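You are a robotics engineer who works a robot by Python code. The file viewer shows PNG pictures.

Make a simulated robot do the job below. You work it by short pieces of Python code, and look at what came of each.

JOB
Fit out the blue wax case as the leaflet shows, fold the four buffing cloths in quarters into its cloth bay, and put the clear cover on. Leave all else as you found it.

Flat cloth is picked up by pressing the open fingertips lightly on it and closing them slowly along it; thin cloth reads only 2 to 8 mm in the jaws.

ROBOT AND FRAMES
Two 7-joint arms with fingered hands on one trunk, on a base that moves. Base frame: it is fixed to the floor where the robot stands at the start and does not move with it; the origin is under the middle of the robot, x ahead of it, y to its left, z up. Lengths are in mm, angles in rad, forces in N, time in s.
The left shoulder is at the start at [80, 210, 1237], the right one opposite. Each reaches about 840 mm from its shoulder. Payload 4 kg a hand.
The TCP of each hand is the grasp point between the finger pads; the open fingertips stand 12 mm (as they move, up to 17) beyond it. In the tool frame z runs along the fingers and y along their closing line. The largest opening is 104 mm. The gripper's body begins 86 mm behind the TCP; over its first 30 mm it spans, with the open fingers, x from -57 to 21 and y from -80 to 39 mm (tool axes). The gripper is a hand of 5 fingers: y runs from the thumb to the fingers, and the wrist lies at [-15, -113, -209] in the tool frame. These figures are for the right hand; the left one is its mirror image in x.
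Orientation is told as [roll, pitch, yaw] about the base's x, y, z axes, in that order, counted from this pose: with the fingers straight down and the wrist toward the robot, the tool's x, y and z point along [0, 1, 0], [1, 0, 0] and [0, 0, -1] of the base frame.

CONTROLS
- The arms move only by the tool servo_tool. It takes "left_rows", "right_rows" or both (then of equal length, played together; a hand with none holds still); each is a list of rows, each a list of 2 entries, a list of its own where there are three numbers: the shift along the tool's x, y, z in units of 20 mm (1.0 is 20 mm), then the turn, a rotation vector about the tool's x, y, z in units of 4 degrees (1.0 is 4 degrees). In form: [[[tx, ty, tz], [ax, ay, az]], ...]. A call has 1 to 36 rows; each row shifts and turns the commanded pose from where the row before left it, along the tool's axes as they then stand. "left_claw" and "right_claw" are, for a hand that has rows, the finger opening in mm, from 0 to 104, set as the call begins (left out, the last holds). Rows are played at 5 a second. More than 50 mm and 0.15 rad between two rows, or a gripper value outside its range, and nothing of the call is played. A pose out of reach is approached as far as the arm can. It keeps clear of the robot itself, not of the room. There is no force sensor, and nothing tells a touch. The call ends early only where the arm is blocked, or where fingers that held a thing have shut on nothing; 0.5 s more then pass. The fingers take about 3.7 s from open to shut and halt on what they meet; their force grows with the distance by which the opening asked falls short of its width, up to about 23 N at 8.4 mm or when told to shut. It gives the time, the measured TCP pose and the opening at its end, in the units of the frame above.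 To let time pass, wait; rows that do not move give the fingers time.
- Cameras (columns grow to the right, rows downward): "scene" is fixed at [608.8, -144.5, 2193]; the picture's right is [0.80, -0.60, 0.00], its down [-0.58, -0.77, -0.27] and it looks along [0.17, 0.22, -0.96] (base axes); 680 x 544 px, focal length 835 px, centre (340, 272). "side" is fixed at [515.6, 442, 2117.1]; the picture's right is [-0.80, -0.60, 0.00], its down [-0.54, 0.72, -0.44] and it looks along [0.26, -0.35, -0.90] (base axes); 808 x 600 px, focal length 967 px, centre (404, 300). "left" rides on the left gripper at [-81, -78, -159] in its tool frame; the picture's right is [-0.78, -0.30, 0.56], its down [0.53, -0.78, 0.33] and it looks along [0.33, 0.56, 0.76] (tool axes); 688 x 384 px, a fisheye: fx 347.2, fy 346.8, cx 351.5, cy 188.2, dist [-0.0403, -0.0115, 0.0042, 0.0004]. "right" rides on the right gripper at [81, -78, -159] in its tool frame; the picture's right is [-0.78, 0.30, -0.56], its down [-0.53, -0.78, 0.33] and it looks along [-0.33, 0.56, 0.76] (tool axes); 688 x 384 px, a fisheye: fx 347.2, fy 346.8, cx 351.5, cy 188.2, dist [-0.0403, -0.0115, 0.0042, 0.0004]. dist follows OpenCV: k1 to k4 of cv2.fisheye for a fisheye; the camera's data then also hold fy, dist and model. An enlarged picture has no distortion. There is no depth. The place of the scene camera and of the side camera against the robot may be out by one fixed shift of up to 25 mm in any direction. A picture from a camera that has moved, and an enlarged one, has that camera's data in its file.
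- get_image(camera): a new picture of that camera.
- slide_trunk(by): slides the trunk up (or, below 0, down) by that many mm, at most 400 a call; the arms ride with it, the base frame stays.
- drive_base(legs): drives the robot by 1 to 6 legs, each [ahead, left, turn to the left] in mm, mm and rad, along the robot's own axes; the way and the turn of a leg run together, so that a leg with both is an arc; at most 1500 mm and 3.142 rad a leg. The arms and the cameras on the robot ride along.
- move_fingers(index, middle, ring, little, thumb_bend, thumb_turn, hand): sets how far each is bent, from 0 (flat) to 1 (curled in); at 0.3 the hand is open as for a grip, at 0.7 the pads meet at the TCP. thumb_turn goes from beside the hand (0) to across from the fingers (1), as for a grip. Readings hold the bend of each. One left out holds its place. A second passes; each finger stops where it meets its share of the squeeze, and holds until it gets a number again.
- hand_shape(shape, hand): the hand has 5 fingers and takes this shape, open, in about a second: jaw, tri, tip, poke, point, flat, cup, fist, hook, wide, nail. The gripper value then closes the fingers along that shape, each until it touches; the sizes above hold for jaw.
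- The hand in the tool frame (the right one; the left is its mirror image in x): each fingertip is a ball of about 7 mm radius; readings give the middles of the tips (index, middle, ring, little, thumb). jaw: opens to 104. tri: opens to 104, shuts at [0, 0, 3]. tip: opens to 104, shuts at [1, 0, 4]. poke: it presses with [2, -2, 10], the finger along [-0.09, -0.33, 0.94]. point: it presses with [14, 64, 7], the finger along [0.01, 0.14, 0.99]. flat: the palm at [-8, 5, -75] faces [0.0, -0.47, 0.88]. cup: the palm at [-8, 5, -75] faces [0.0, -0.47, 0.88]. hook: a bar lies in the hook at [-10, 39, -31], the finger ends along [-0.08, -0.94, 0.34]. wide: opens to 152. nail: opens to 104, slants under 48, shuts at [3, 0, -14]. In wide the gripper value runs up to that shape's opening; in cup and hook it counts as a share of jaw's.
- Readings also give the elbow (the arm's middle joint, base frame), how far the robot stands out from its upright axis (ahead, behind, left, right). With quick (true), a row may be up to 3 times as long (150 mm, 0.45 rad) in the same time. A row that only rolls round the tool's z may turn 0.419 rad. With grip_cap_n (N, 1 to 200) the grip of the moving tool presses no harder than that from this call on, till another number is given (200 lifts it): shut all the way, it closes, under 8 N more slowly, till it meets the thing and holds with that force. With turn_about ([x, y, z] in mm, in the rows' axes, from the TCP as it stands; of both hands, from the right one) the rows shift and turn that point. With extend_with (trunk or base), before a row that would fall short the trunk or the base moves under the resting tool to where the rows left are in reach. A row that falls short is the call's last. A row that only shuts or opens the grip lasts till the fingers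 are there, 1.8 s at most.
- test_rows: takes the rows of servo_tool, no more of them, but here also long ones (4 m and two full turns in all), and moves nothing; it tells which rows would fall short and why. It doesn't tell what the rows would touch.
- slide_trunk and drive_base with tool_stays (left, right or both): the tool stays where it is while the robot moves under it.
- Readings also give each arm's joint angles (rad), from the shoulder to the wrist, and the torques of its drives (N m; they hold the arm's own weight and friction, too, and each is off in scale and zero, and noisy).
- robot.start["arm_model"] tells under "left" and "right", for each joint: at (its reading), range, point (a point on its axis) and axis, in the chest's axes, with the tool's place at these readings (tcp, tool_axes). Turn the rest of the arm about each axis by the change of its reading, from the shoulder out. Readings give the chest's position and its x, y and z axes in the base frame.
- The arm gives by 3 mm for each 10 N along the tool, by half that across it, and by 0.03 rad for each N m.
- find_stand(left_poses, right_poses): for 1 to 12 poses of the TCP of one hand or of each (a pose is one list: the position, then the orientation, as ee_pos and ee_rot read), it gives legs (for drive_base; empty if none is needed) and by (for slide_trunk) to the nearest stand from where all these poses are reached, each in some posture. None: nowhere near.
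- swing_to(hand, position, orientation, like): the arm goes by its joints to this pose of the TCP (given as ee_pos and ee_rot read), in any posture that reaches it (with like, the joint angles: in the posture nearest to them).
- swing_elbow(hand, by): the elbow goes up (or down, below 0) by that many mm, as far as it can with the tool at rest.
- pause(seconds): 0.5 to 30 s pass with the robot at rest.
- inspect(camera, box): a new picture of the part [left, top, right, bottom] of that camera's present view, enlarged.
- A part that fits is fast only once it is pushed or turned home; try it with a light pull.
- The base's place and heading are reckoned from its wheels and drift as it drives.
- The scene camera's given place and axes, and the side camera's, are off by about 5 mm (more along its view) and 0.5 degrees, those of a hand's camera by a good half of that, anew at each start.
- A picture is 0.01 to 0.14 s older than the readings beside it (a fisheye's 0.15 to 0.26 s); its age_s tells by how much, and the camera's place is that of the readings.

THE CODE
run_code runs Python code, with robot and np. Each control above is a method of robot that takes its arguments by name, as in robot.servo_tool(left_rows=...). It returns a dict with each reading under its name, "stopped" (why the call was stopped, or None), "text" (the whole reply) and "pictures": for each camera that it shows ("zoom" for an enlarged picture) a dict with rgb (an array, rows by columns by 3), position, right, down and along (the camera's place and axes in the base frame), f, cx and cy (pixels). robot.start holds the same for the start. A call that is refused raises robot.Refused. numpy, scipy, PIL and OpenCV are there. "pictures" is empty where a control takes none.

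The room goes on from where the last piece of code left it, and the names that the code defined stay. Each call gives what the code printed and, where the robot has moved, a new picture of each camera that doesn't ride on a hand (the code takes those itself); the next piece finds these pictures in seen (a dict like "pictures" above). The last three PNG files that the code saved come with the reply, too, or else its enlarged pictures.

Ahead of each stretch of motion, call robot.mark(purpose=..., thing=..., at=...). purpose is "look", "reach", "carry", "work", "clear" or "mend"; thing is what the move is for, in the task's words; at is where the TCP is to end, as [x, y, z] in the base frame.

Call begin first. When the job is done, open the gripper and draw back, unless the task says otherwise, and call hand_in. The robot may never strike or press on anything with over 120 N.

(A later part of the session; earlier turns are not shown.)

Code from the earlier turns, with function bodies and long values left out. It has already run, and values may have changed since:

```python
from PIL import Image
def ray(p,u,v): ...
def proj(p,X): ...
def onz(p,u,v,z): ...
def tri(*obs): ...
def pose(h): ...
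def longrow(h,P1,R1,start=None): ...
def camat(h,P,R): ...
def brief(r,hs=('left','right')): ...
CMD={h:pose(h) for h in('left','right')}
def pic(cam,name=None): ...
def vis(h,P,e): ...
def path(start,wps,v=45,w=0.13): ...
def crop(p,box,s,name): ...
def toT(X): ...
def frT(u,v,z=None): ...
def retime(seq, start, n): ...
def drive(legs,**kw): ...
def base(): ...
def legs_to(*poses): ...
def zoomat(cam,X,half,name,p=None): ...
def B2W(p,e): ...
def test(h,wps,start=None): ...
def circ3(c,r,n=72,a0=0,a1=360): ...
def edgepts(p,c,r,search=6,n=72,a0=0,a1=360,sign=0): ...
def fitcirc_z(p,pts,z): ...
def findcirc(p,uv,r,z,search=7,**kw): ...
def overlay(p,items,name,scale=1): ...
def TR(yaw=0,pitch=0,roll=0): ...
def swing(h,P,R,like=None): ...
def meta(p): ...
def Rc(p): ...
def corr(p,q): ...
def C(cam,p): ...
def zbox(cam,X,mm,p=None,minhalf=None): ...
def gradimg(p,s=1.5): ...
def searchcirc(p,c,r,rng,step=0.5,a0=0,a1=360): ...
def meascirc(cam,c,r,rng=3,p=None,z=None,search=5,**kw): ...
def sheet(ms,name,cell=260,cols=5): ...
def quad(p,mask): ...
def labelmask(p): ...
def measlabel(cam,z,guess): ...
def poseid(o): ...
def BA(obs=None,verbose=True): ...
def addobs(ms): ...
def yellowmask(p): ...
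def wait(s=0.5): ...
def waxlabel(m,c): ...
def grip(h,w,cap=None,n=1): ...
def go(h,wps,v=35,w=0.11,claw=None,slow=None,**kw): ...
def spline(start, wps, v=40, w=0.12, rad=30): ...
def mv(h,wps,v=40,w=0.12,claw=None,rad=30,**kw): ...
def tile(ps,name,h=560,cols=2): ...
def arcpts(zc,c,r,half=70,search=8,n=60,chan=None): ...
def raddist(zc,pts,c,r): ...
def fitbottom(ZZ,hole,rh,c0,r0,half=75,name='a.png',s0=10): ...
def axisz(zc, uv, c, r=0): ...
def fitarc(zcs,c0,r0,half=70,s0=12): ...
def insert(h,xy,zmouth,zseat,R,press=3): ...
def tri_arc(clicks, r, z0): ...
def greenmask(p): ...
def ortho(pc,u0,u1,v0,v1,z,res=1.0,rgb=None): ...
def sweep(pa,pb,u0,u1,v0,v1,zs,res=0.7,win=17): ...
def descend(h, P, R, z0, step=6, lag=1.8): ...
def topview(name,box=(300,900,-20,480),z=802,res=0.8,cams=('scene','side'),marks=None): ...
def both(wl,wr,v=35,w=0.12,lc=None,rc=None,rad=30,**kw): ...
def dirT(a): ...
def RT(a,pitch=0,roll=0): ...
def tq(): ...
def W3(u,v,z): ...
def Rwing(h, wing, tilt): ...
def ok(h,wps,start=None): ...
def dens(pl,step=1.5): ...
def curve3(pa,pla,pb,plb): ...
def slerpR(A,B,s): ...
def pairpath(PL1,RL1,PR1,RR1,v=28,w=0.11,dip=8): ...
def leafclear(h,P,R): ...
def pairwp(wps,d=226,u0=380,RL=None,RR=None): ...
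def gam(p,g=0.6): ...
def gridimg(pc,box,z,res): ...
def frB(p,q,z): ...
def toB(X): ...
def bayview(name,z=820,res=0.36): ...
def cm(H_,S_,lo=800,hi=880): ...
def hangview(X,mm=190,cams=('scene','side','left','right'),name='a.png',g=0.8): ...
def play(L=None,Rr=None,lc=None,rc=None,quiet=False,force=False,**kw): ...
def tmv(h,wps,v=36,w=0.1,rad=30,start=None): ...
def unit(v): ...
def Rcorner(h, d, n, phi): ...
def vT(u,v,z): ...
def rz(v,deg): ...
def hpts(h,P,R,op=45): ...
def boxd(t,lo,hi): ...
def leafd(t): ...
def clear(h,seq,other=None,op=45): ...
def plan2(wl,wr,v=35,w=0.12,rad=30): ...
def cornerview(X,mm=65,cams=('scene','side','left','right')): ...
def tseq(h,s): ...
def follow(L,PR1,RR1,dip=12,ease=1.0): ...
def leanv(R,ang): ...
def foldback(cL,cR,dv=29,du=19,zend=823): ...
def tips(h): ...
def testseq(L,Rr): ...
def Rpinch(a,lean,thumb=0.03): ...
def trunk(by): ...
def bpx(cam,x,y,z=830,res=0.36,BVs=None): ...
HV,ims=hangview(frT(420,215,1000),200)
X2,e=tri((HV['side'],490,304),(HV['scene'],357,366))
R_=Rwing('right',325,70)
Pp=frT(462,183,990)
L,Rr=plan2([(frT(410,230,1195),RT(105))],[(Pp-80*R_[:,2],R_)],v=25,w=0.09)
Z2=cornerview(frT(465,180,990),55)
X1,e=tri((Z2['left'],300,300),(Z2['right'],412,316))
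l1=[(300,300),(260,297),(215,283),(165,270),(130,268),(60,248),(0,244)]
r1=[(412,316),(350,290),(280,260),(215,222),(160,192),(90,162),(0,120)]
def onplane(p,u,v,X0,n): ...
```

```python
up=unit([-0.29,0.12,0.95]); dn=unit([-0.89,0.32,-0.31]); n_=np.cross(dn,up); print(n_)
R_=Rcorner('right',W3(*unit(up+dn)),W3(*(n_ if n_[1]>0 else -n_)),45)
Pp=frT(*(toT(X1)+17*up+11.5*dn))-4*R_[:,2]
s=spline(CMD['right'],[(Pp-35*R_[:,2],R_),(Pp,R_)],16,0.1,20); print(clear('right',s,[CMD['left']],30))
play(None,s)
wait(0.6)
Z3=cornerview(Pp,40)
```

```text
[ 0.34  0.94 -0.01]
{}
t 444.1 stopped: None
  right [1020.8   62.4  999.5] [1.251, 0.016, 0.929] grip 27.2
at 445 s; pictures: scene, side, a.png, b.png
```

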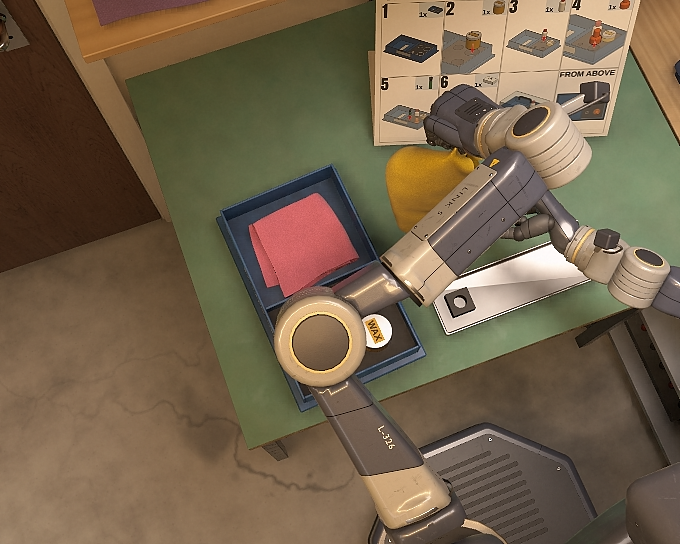

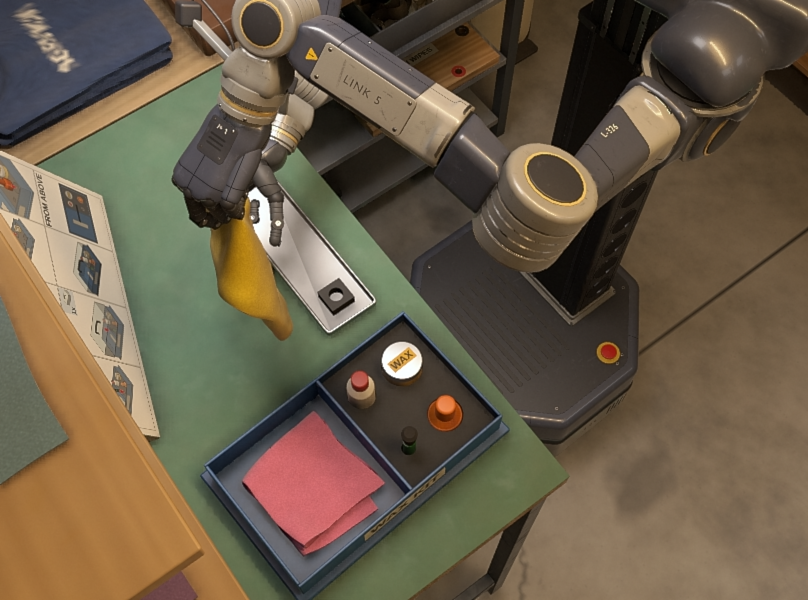

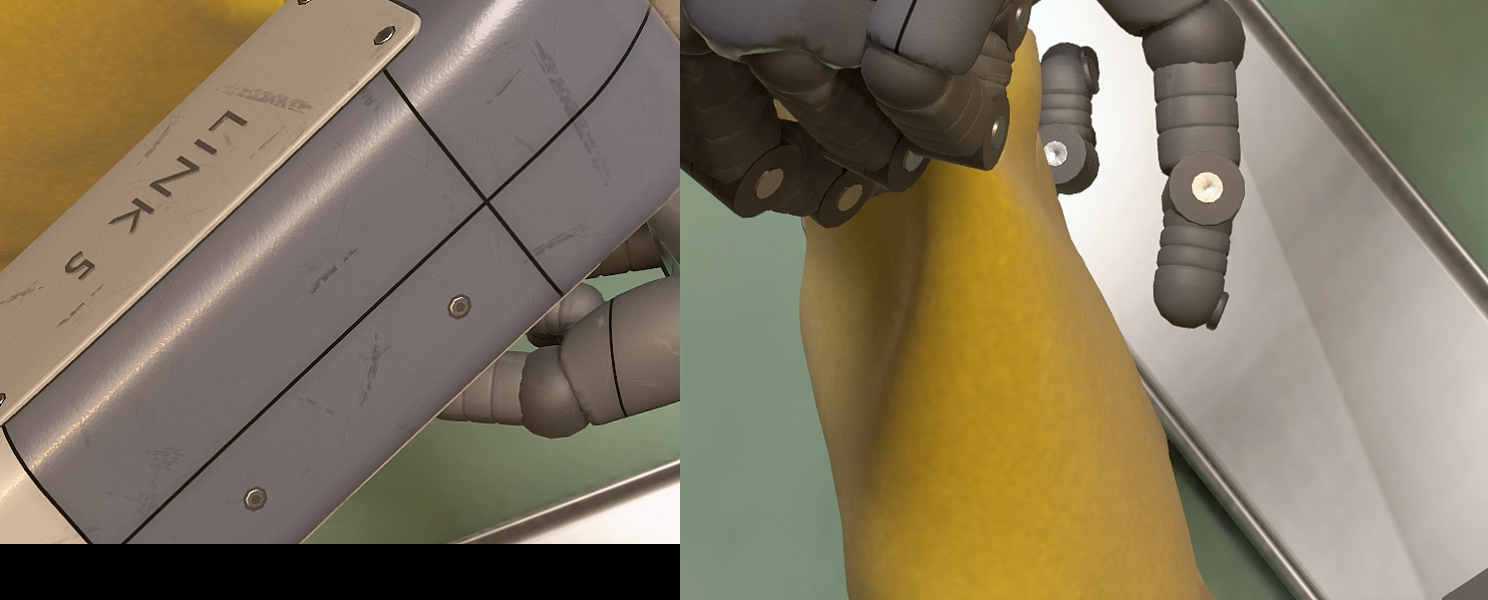

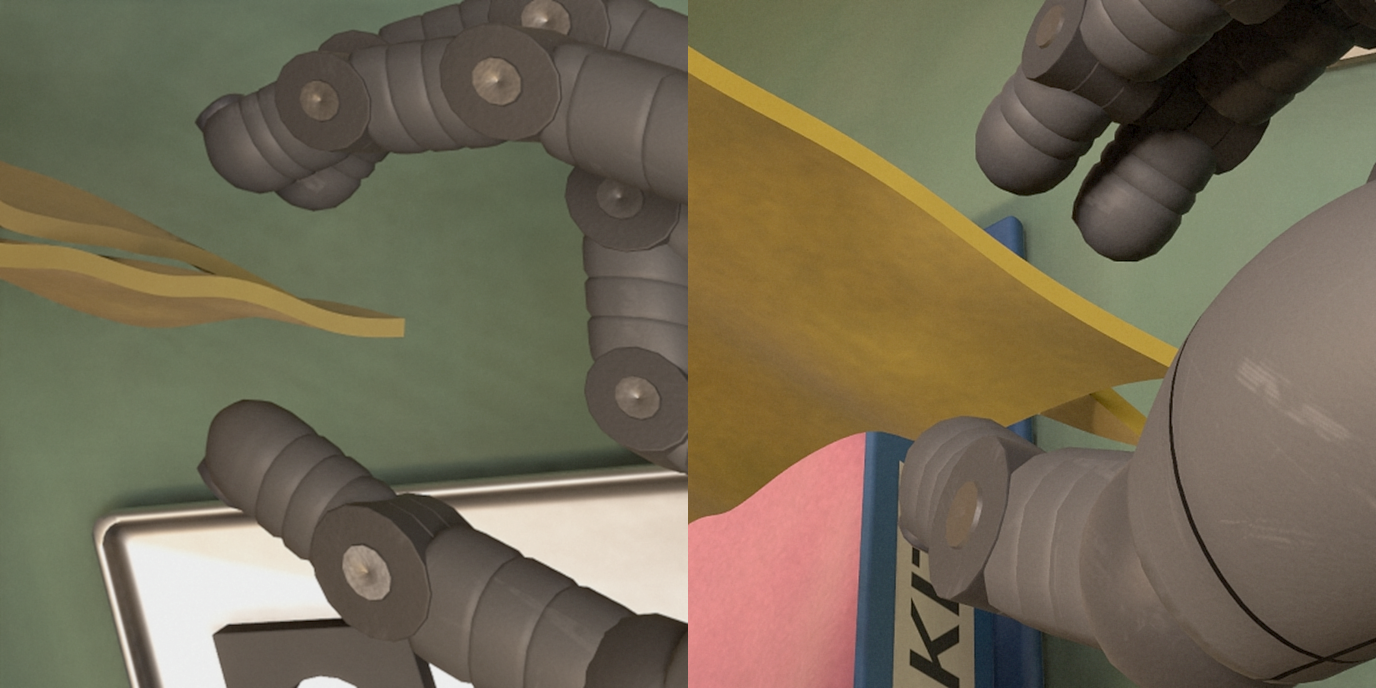

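```python
grip('right',0,cap=18,n=6)
RLa=Rwing('left',200,25); RRa=RT(110)
L,Rr=pairpath(frT(400,185,1050),RLa,frT(555,215,1195),RRa,v=26,w=0.12,dip=5)
print(len(L),testseq(L,Rr),clear('left',L,Rr,0),clear('right',Rr,None,0), np.linalg.norm(CMD['left'][0]-CMD['right'][0]),np.linalg.norm(L[-1][0]-Rr[-1][0]))
Z3=cornerview(Pp,40)
```

```text
t 448.0 None grip 0.0 [[10.7, 1.8, 4.3], [-9.9, 1.6, 5.6], [-25.1, -3.6, -66.0], [-37.5, -6.4, -70.5], [0.5, -4.6, 4.4]]
13 True {'hand': 91} {} 206.39298584472502 214.35951110226011
at 448 s; pictures: scene, side, a.png, b.png
```

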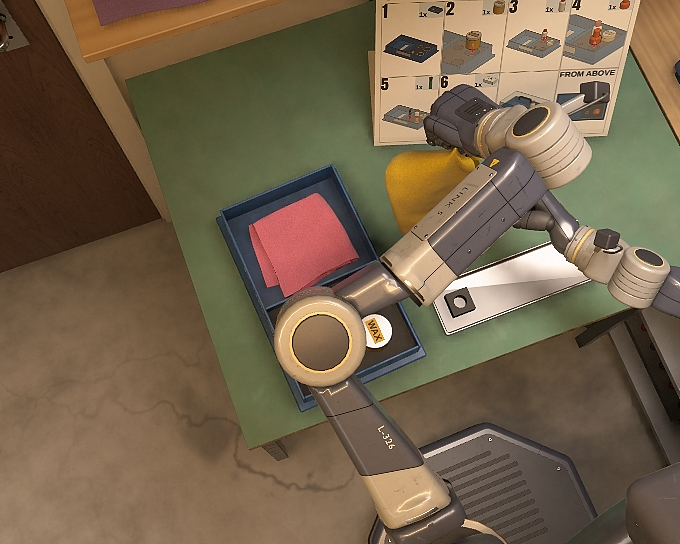

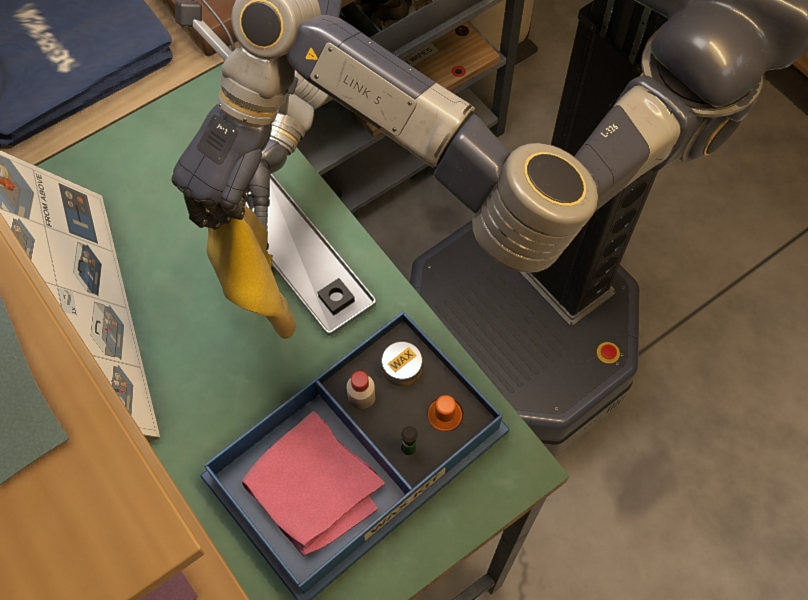

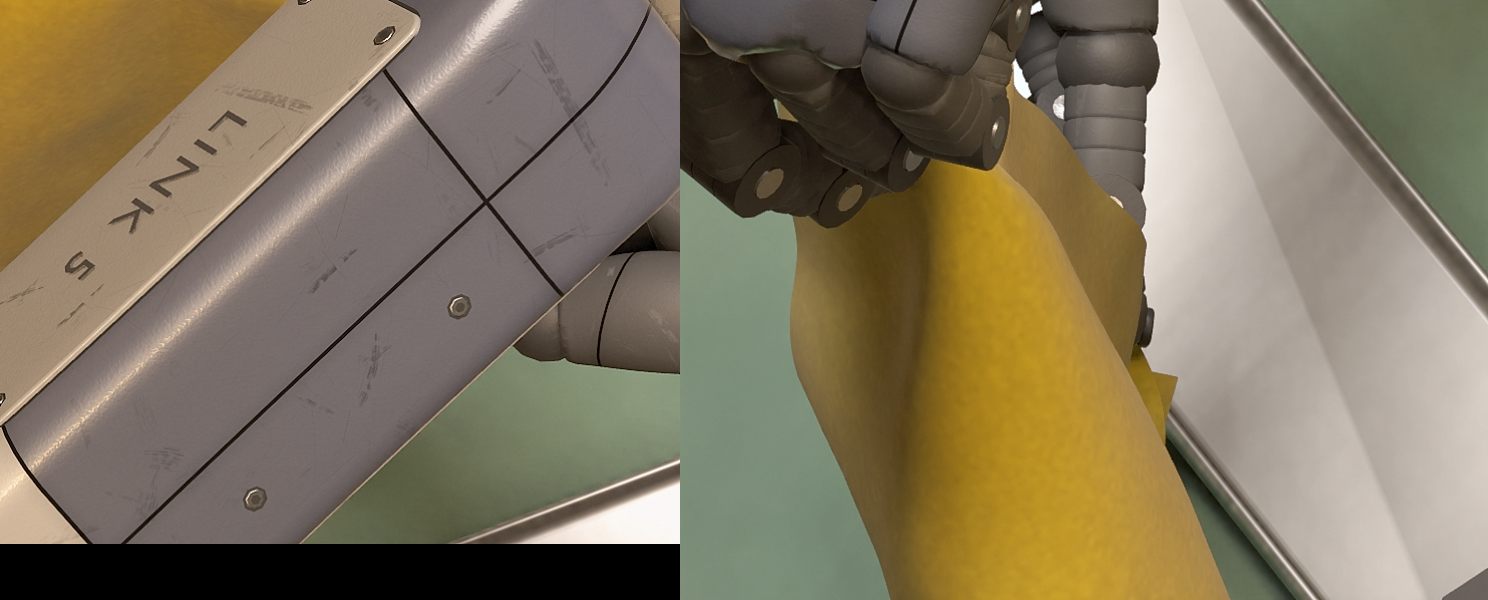

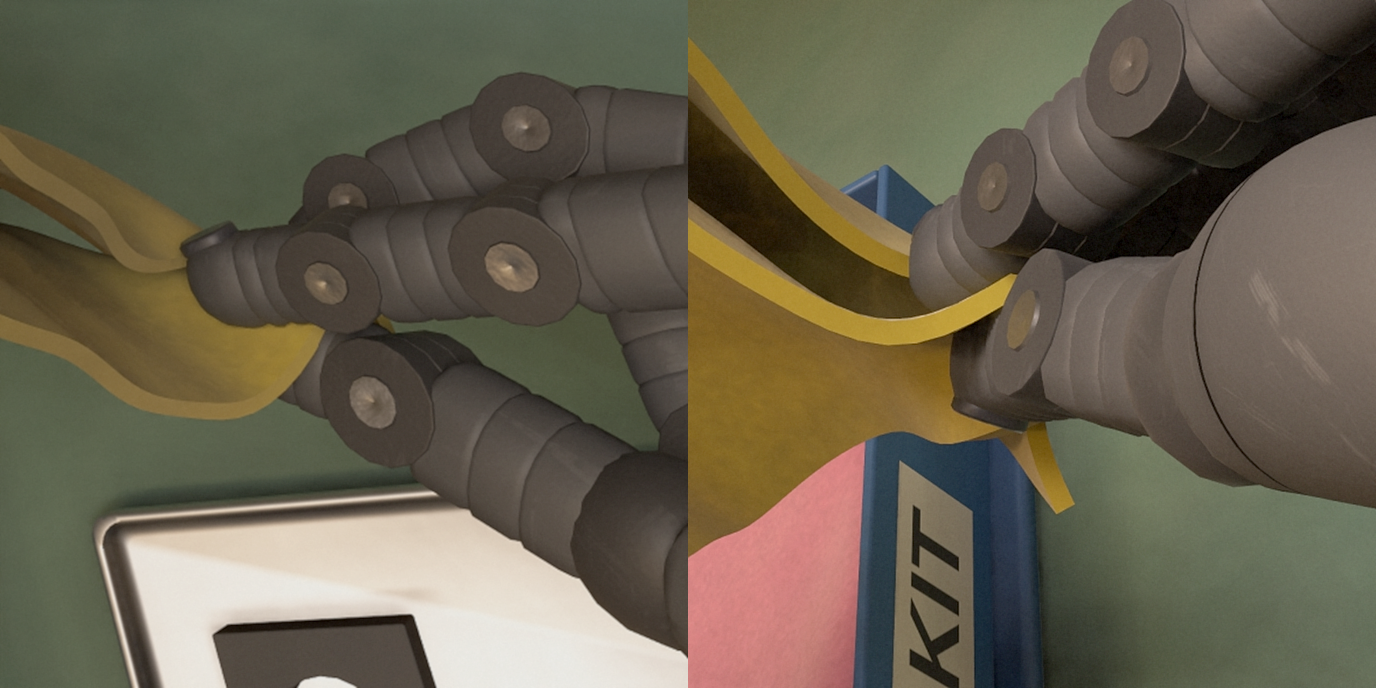

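```python
robot.mark(purpose='work',thing='yellow buffing cloth: hang it by one corner',at=frT(555,215,1195).tolist())
play(L,Rr)
wait(0.5)
a_=zbox('right',pose('right')[0]-[0,0,30],90); b_=zbox('left',pose('right')[0]-[0,0,60],130)
Image.fromarray(np.hstack([gam(x,0.8) for x in(a_,b_) if x is not None])).save('c.png')
```

```text
t 452.8 stopped: None
  left [ 968.9   79.4 1053. ] [-0.447, 0.005, 1.63] grip 0.0
  right [1120.4   65.6 1192.5] [0.0, 0.005, 1.635] grip 0.0
at 453 s; pictures: scene, side, c.png
```

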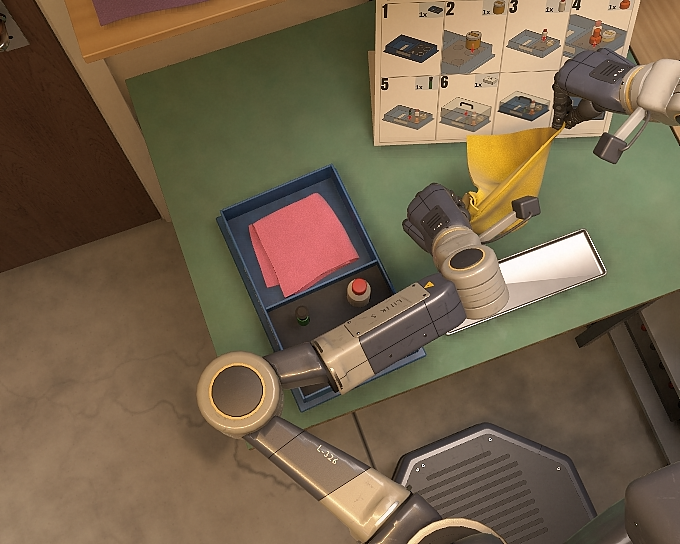

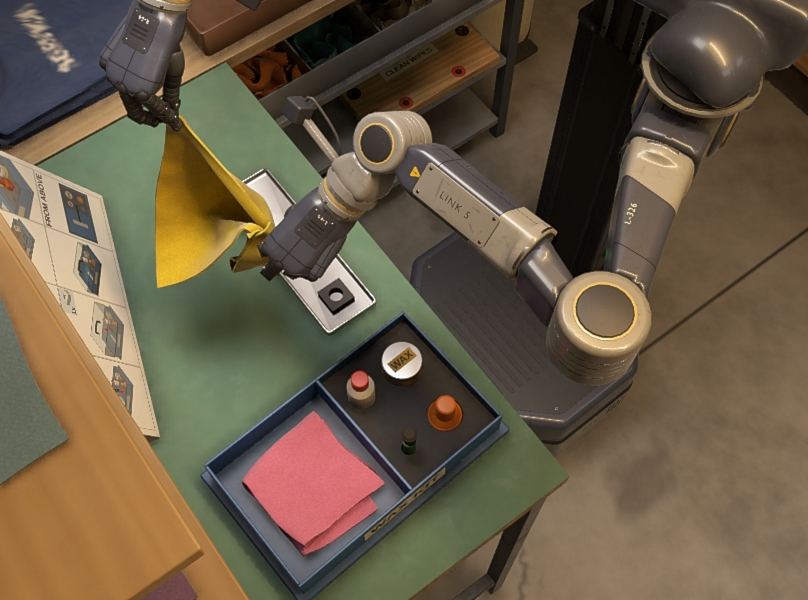

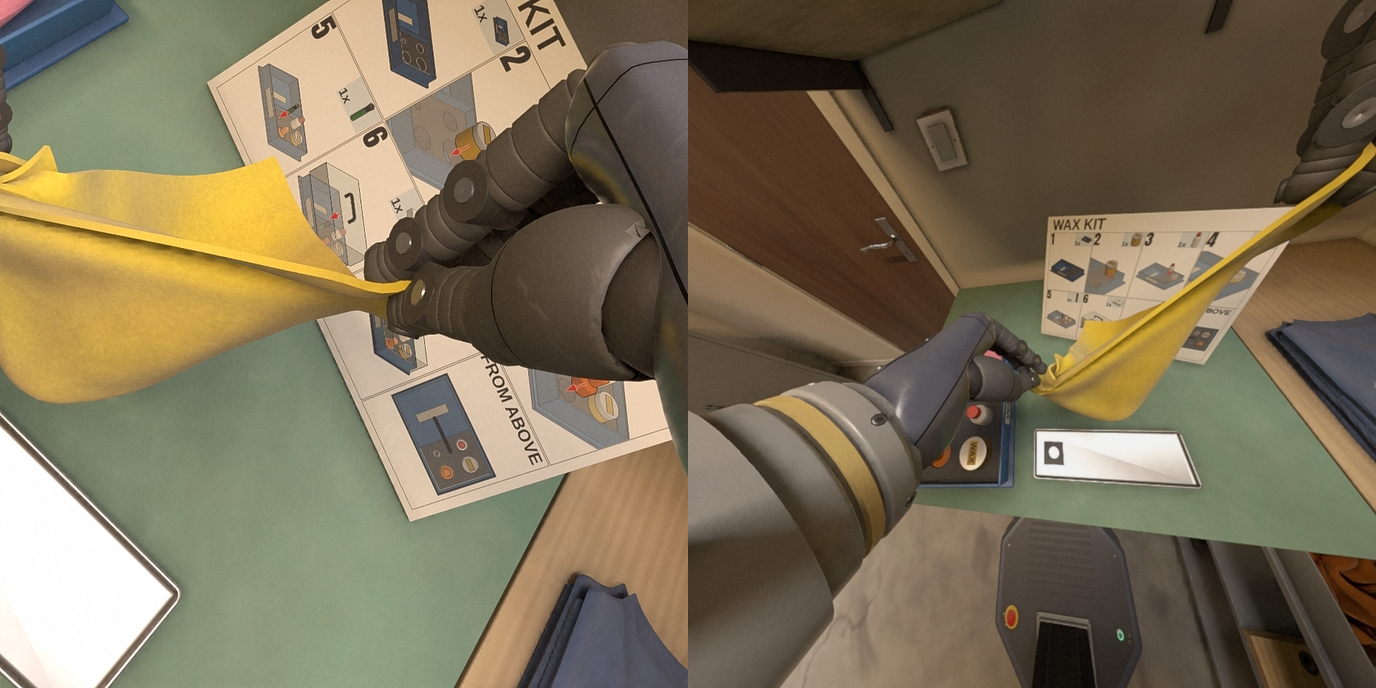

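```python
robot.mark(purpose='clear',thing='yellow buffing cloth',at=frT(370,150,1060).tolist())
grip('left',36,n=1)
mv('left',[(frT(365,160,1070),Rwing('left',195,40))],v=20)
wait(2.0)
HV,ims=hangview(frT(545,225,1000),200)
Image.fromarray(ims[0]).save('a.png');Image.fromarray(ims[1]).save('b.png');Image.fromarray(np.hstack(ims[2:])).save('c.png')
```

```text
t 454.6 None grip 35.1 [[-8.5, 24.7, 4.2], [8.9, 25.4, 3.7], [24.9, -7.2, -56.1], [36.4, -7.7, -63.3], [0.4, -25.9, 3.3]]
t 455.9 stopped: None
  left [ 925.7   66.7 1068.9] [-0.698, 0.0, 1.545] grip 36.5
at 458 s; pictures: scene, side, a.png, b.png, c.png
```

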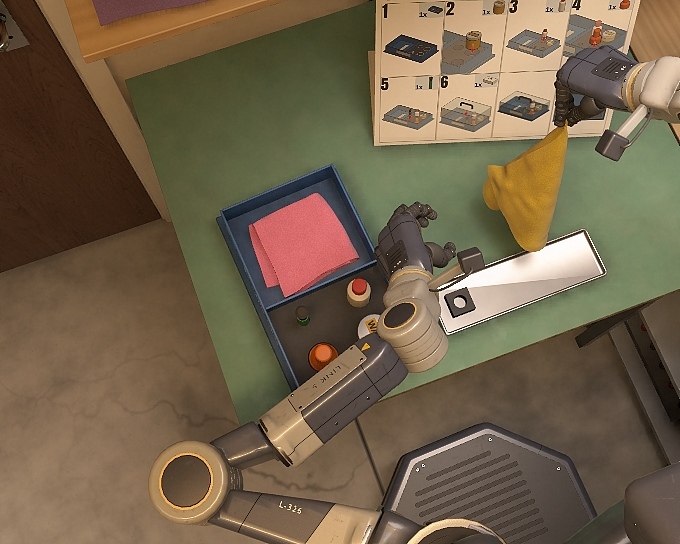

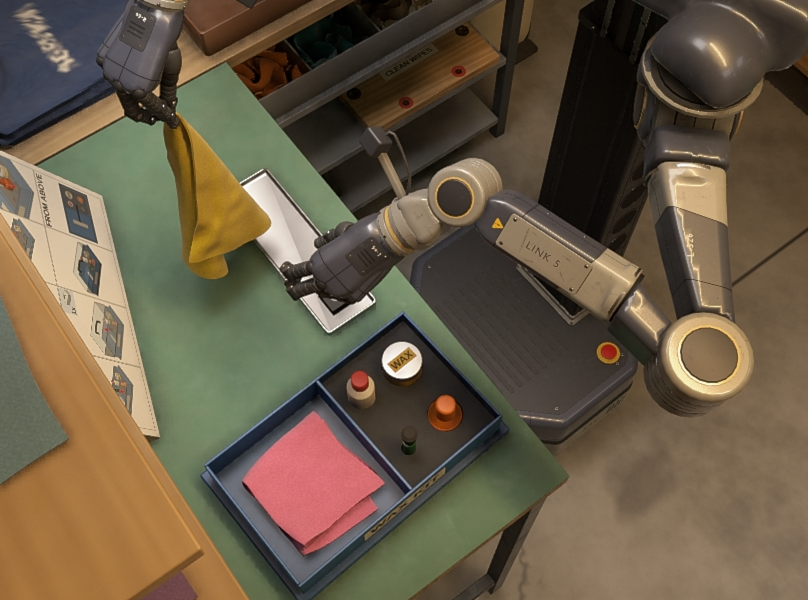

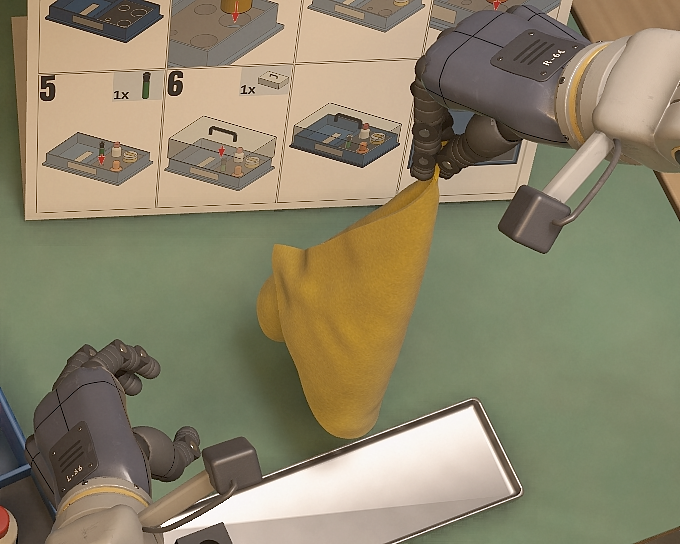

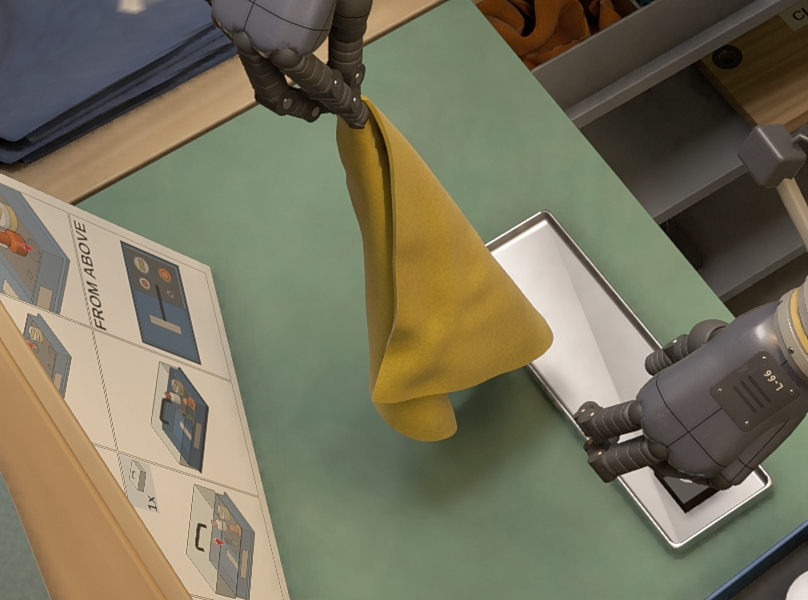

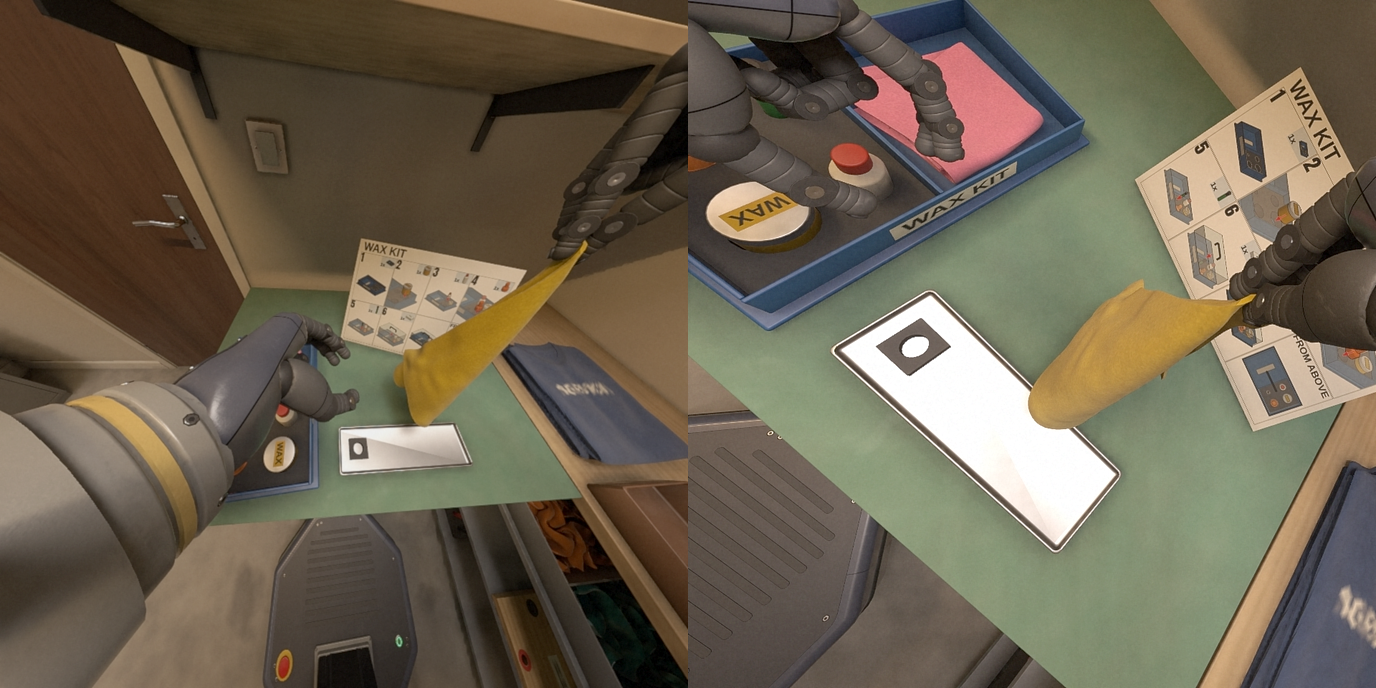

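```python
XB,e=tri((HV['scene'],275,244),(HV['side'],373,401),(HV['right'],455,280)); print(toT(XB),e)
off=toT(XB)-toT(CMD['right'][0]); print(off)
for a in(175,190,205):
    t2=np.array([520,205,1195])+rz(off,a-110); R_=Rwing('left',a,58); Pp=frT(*t2)+20*W3(*dirT(a+180),0)
    print(a,t2.round()); L,Rr=plan2([(Pp-90*R_[:,2],R_)],[(frT(520,205,1195),RT(a))],v=25,w=0.09)
```

```text
[510.66 271.65 966.6 ] [5.45 2.2  7.35]
[ -44.34   56.65 -228.4 ]
175 [450. 189. 967.]
14 rows True L {'parts': 104} R {}
190 [457. 171. 967.]
17 rows True L {'parts': 96} R {}
205 [467. 156. 967.]
20 rows True L {'parts': 98} R {'shelf': 106}
at 462 s; pictures: scene, side
```

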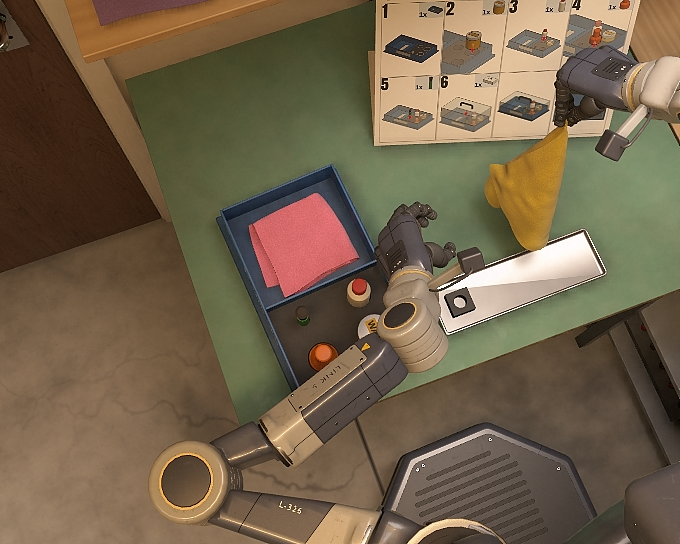

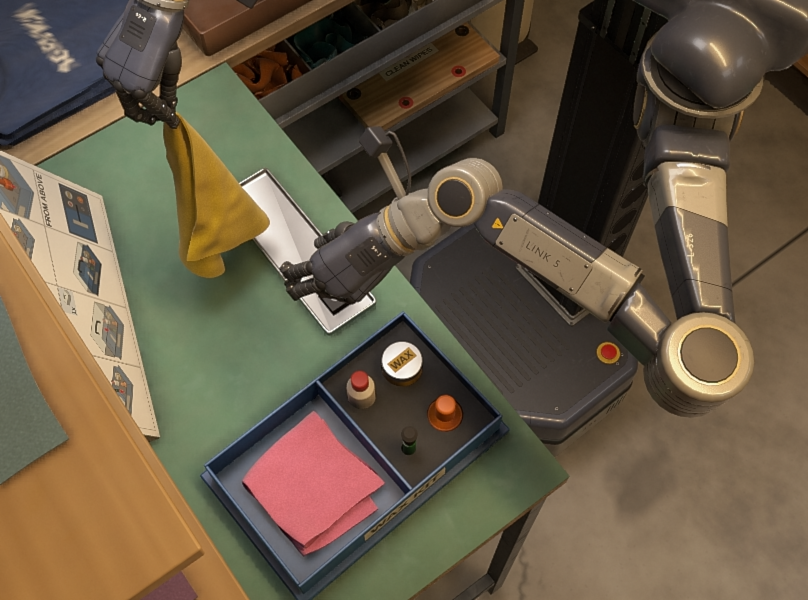

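```python
a=185; t2=np.array([535,215,1195])+rz(off,a-110); R_=Rwing('left',a,58); Pp=frT(*t2)+20*W3(*dirT(a+180),0)
L,Rr=plan2([(Pp-90*R_[:,2],R_)],[(frT(535,215,1195),RT(a))],v=25,w=0.09)
robot.mark(purpose='reach',thing='second corner of the yellow buffing cloth',at=Pp.tolist())
play(L,Rr,lc=30)
wait(2.0)
Z2=cornerview(frT(*t2)+[0,0,10],65)
```

```text
16 rows True L {'parts': 102} R {}
t 465.8 stopped: None
  left [ 976.7   73.9 1013.7] [-1.014, -0.002, 1.365] grip 30.1
  right [1104.8   71.7 1195.6] [0.003, 0.003, 2.934] grip 0.0
at 468 s; pictures: scene, side, a.png, b.png
```

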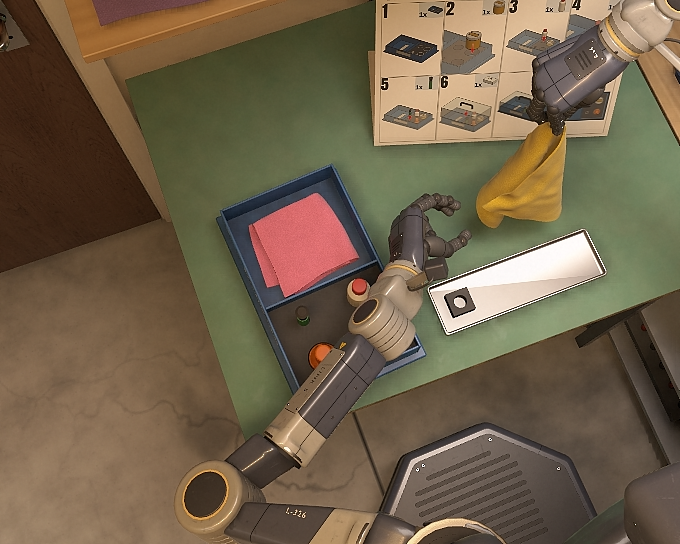

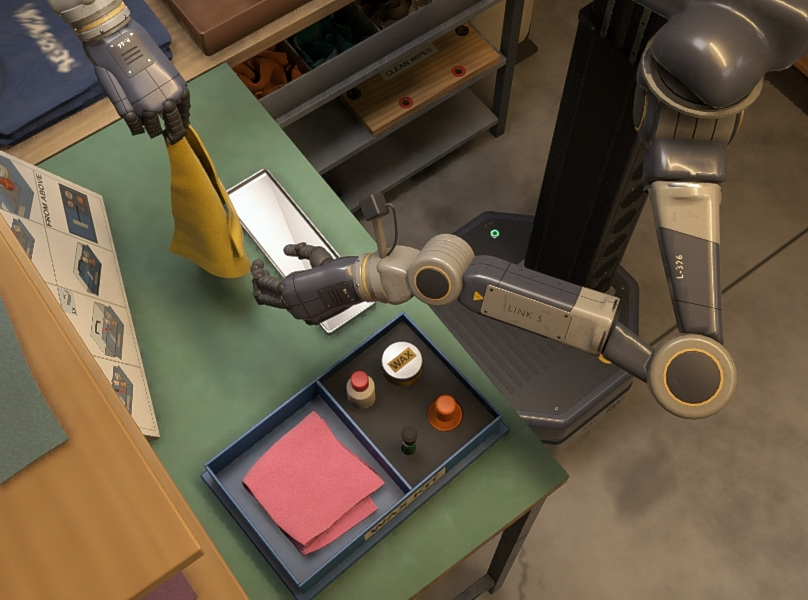

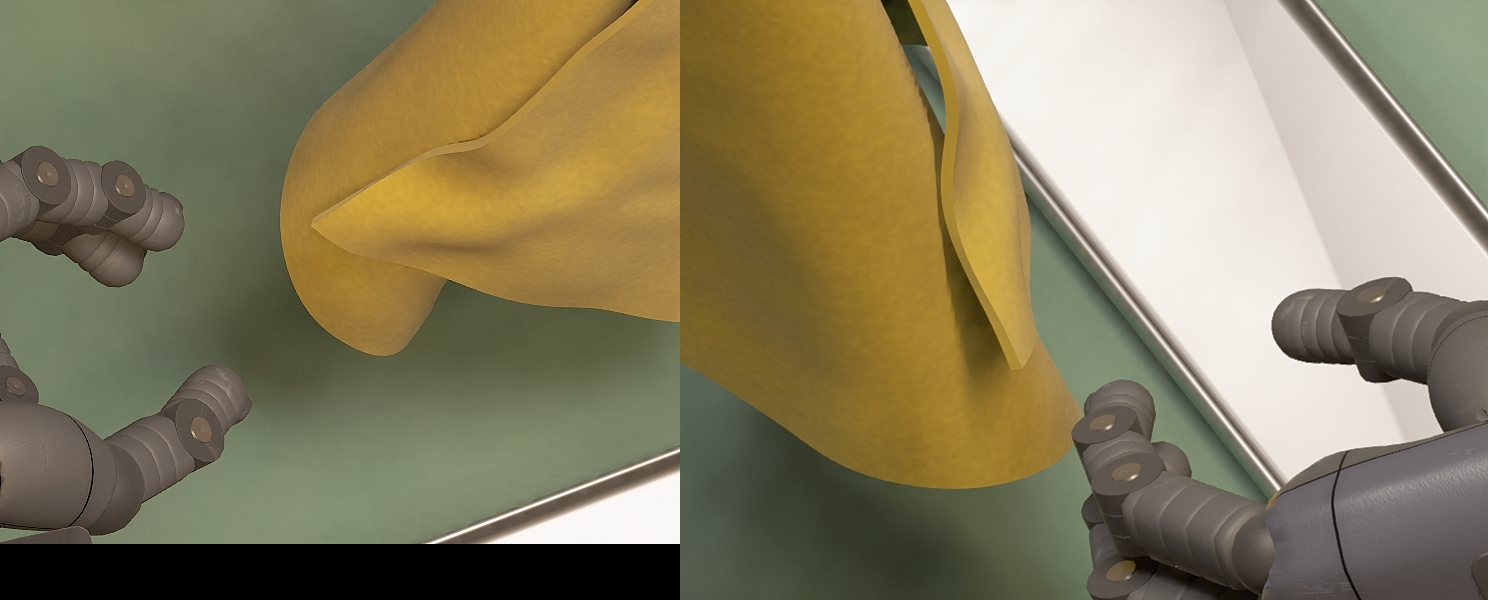

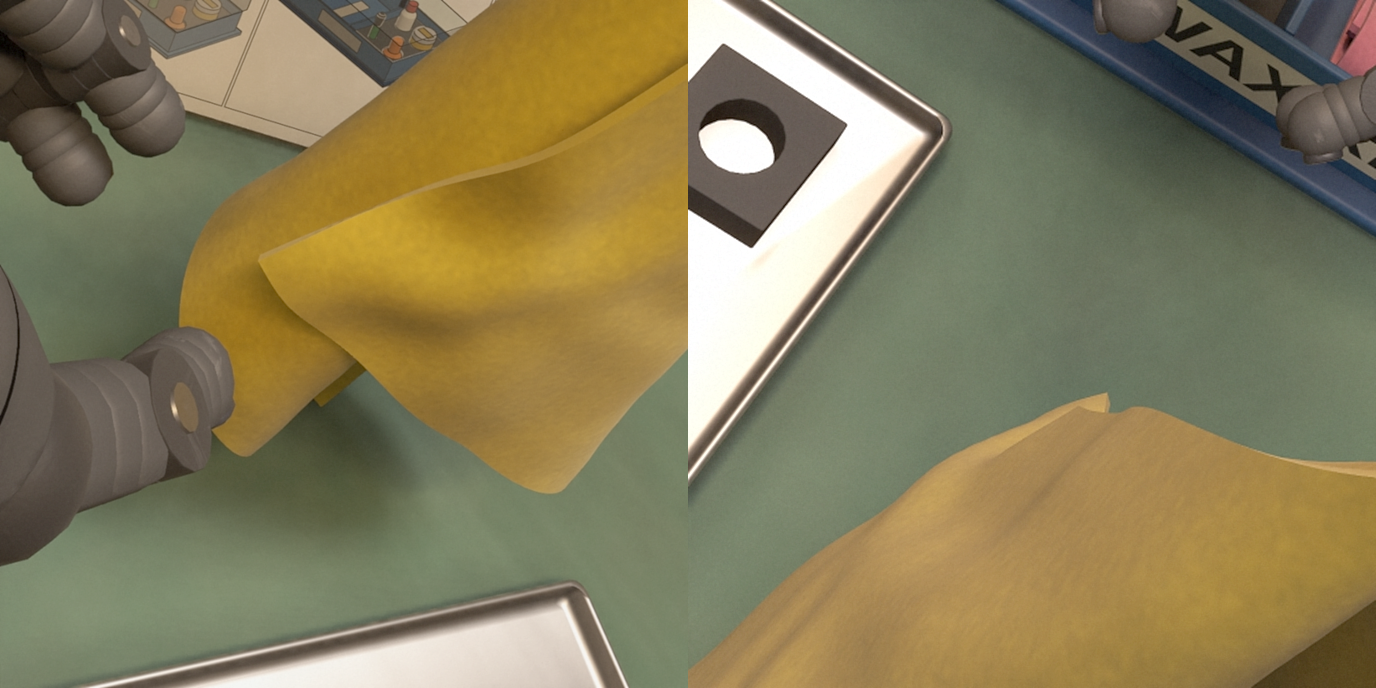

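```python
XB,e=tri((Z2['scene'],311,224),(Z2['side'],338,369),(Z2['left'],260,260),(Z2['right'],420,393)); print(toT(XB),e)
up_s=[(311,224),(360,192),(420,156),(480,143),(520,113),(580,55),(635,10)]
up_d=[(338,369),(312,315),(285,260),(268,200),(270,130),(268,85),(250,20)]
up_l=[(260,260),(330,228),(400,197),(470,176),(540,156),(610,118),(688,68)]
dn_s=[(311,226),(335,246),(365,259),(410,266),(460,285),(520,302),(600,310),(680,321)]
dn_l=[(260,262),(275,290),(300,315),(345,345),(380,385),(440,435),(500,475),(550,493)]
for t,d in curve3(Z2['left'],up_l,Z2['side'],up_d): print(np.round(t,1),round(d,1))
print()
for t,d in curve3(Z2['left'],dn_l,Z2['scene'],dn_s): print(np.round(t,1),round(d,1))
# the roll: rays grazing its silhouette
for cam,pts in(('scene',[(281,220),(300,140),(345,85),(400,35)]),('left',[(180,300),(205,220),(290,158),(400,80)]),('side',[(230,60),(260,180),(290,300)])):
    for q in pts: print(cam,q,[toT(onz(Z2[cam],*q,z)).round().tolist()[:2] for z in(900,930,960,990)])
```

```text
[470.11 205.3  962.16] [1.29 1.2  1.24 1.59]
[471.3 205.8 960.1] 2.0
[480.8 205.2 975.6] 0.0
[490.2 204.1 991.1] 0.1
[ 496.8  199.9 1006.5] 0.0
[ 500.3  194.5 1022.6] 0.1
[ 502.8  191.9 1039.8] 0.0
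[ 502.7  190.9 1057.5] 3.7

[472.5 207.3 956.3] 0.2
[477.2 201.9 952. ] 0.1
[484.1 196.6 949. ] 0.1
[498.  190.4 943.8] 0.0
[512.3 183.5 933.6] 0.0
[539.1 174.5 917.1] 0.0
[567.3 166.2 902.3] 0.0
[565.4 157.1 920.5] 3.9
scene (281, 220) [[482.0, 228.0], [473.0, 220.0], [464.0, 211.0], [455.0, 202.0]]
scene (300, 140) [[496.0, 248.0], [487.0, 239.0], [478.0, 230.0], [468.0, 221.0]]
scene (345, 85) [[514.0, 259.0], [505.0, 249.0], [495.0, 240.0], [485.0, 231.0]]
scene (400, 35) [[535.0, 267.0], [524.0, 258.0], [514.0, 248.0], [504.0, 239.0]]
left (180, 300) [[481.0, 225.0], [464.0, 211.0], [446.0, 196.0], [429.0, 182.0]]
left (205, 220) [[497.0, 252.0], [478.0, 234.0], [459.0, 217.0], [439.0, 199.0]]
left (290, 158) [[536.0, 275.0], [513.0, 255.0], [489.0, 235.0], [465.0, 215.0]]
left (400, 80) [[598.0, 312.0], [568.0, 287.0], [537.0, 263.0], [506.0, 239.0]]
side (230, 60) [[594.0, 171.0], [575.0, 177.0], [556.0, 183.0], [537.0, 188.0]]
side (260, 180) [[561.0, 183.0], [543.0, 189.0], [525.0, 194.0], [507.0, 199.0]]
side (290, 300) [[528.0, 195.0], [511.0, 200.0], [494.0, 205.0], [477.0, 210.0]]
at 468 s; pictures: none, as the robot has not moved
```

```python
dB=unit([0.91,-0.33,0.25]); R_=Rcorner('left',W3(*dB),W3(0.36,0.92,-0.12),45)
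Pp=frT(*(np.array([471,205.5,961])+22*dB))-3*R_[:,2]-7*R_[:,1]
s=spline(CMD['left'],[(Pp-40*R_[:,2],R_),(Pp,R_)],15,0.1,20); print(clear('left',s,[CMD['right']],24))
play(s,None,lc=24)
wait(0.6)
Z3=cornerview(Pp,45)
```

```text
{'parts': 96}
t 470.5 stopped: None
  left [1051.2   63.8  967.8] [-1.042, 0.12, 0.902] grip 26.3
at 471 s; pictures: scene, side, a.png, b.png
```

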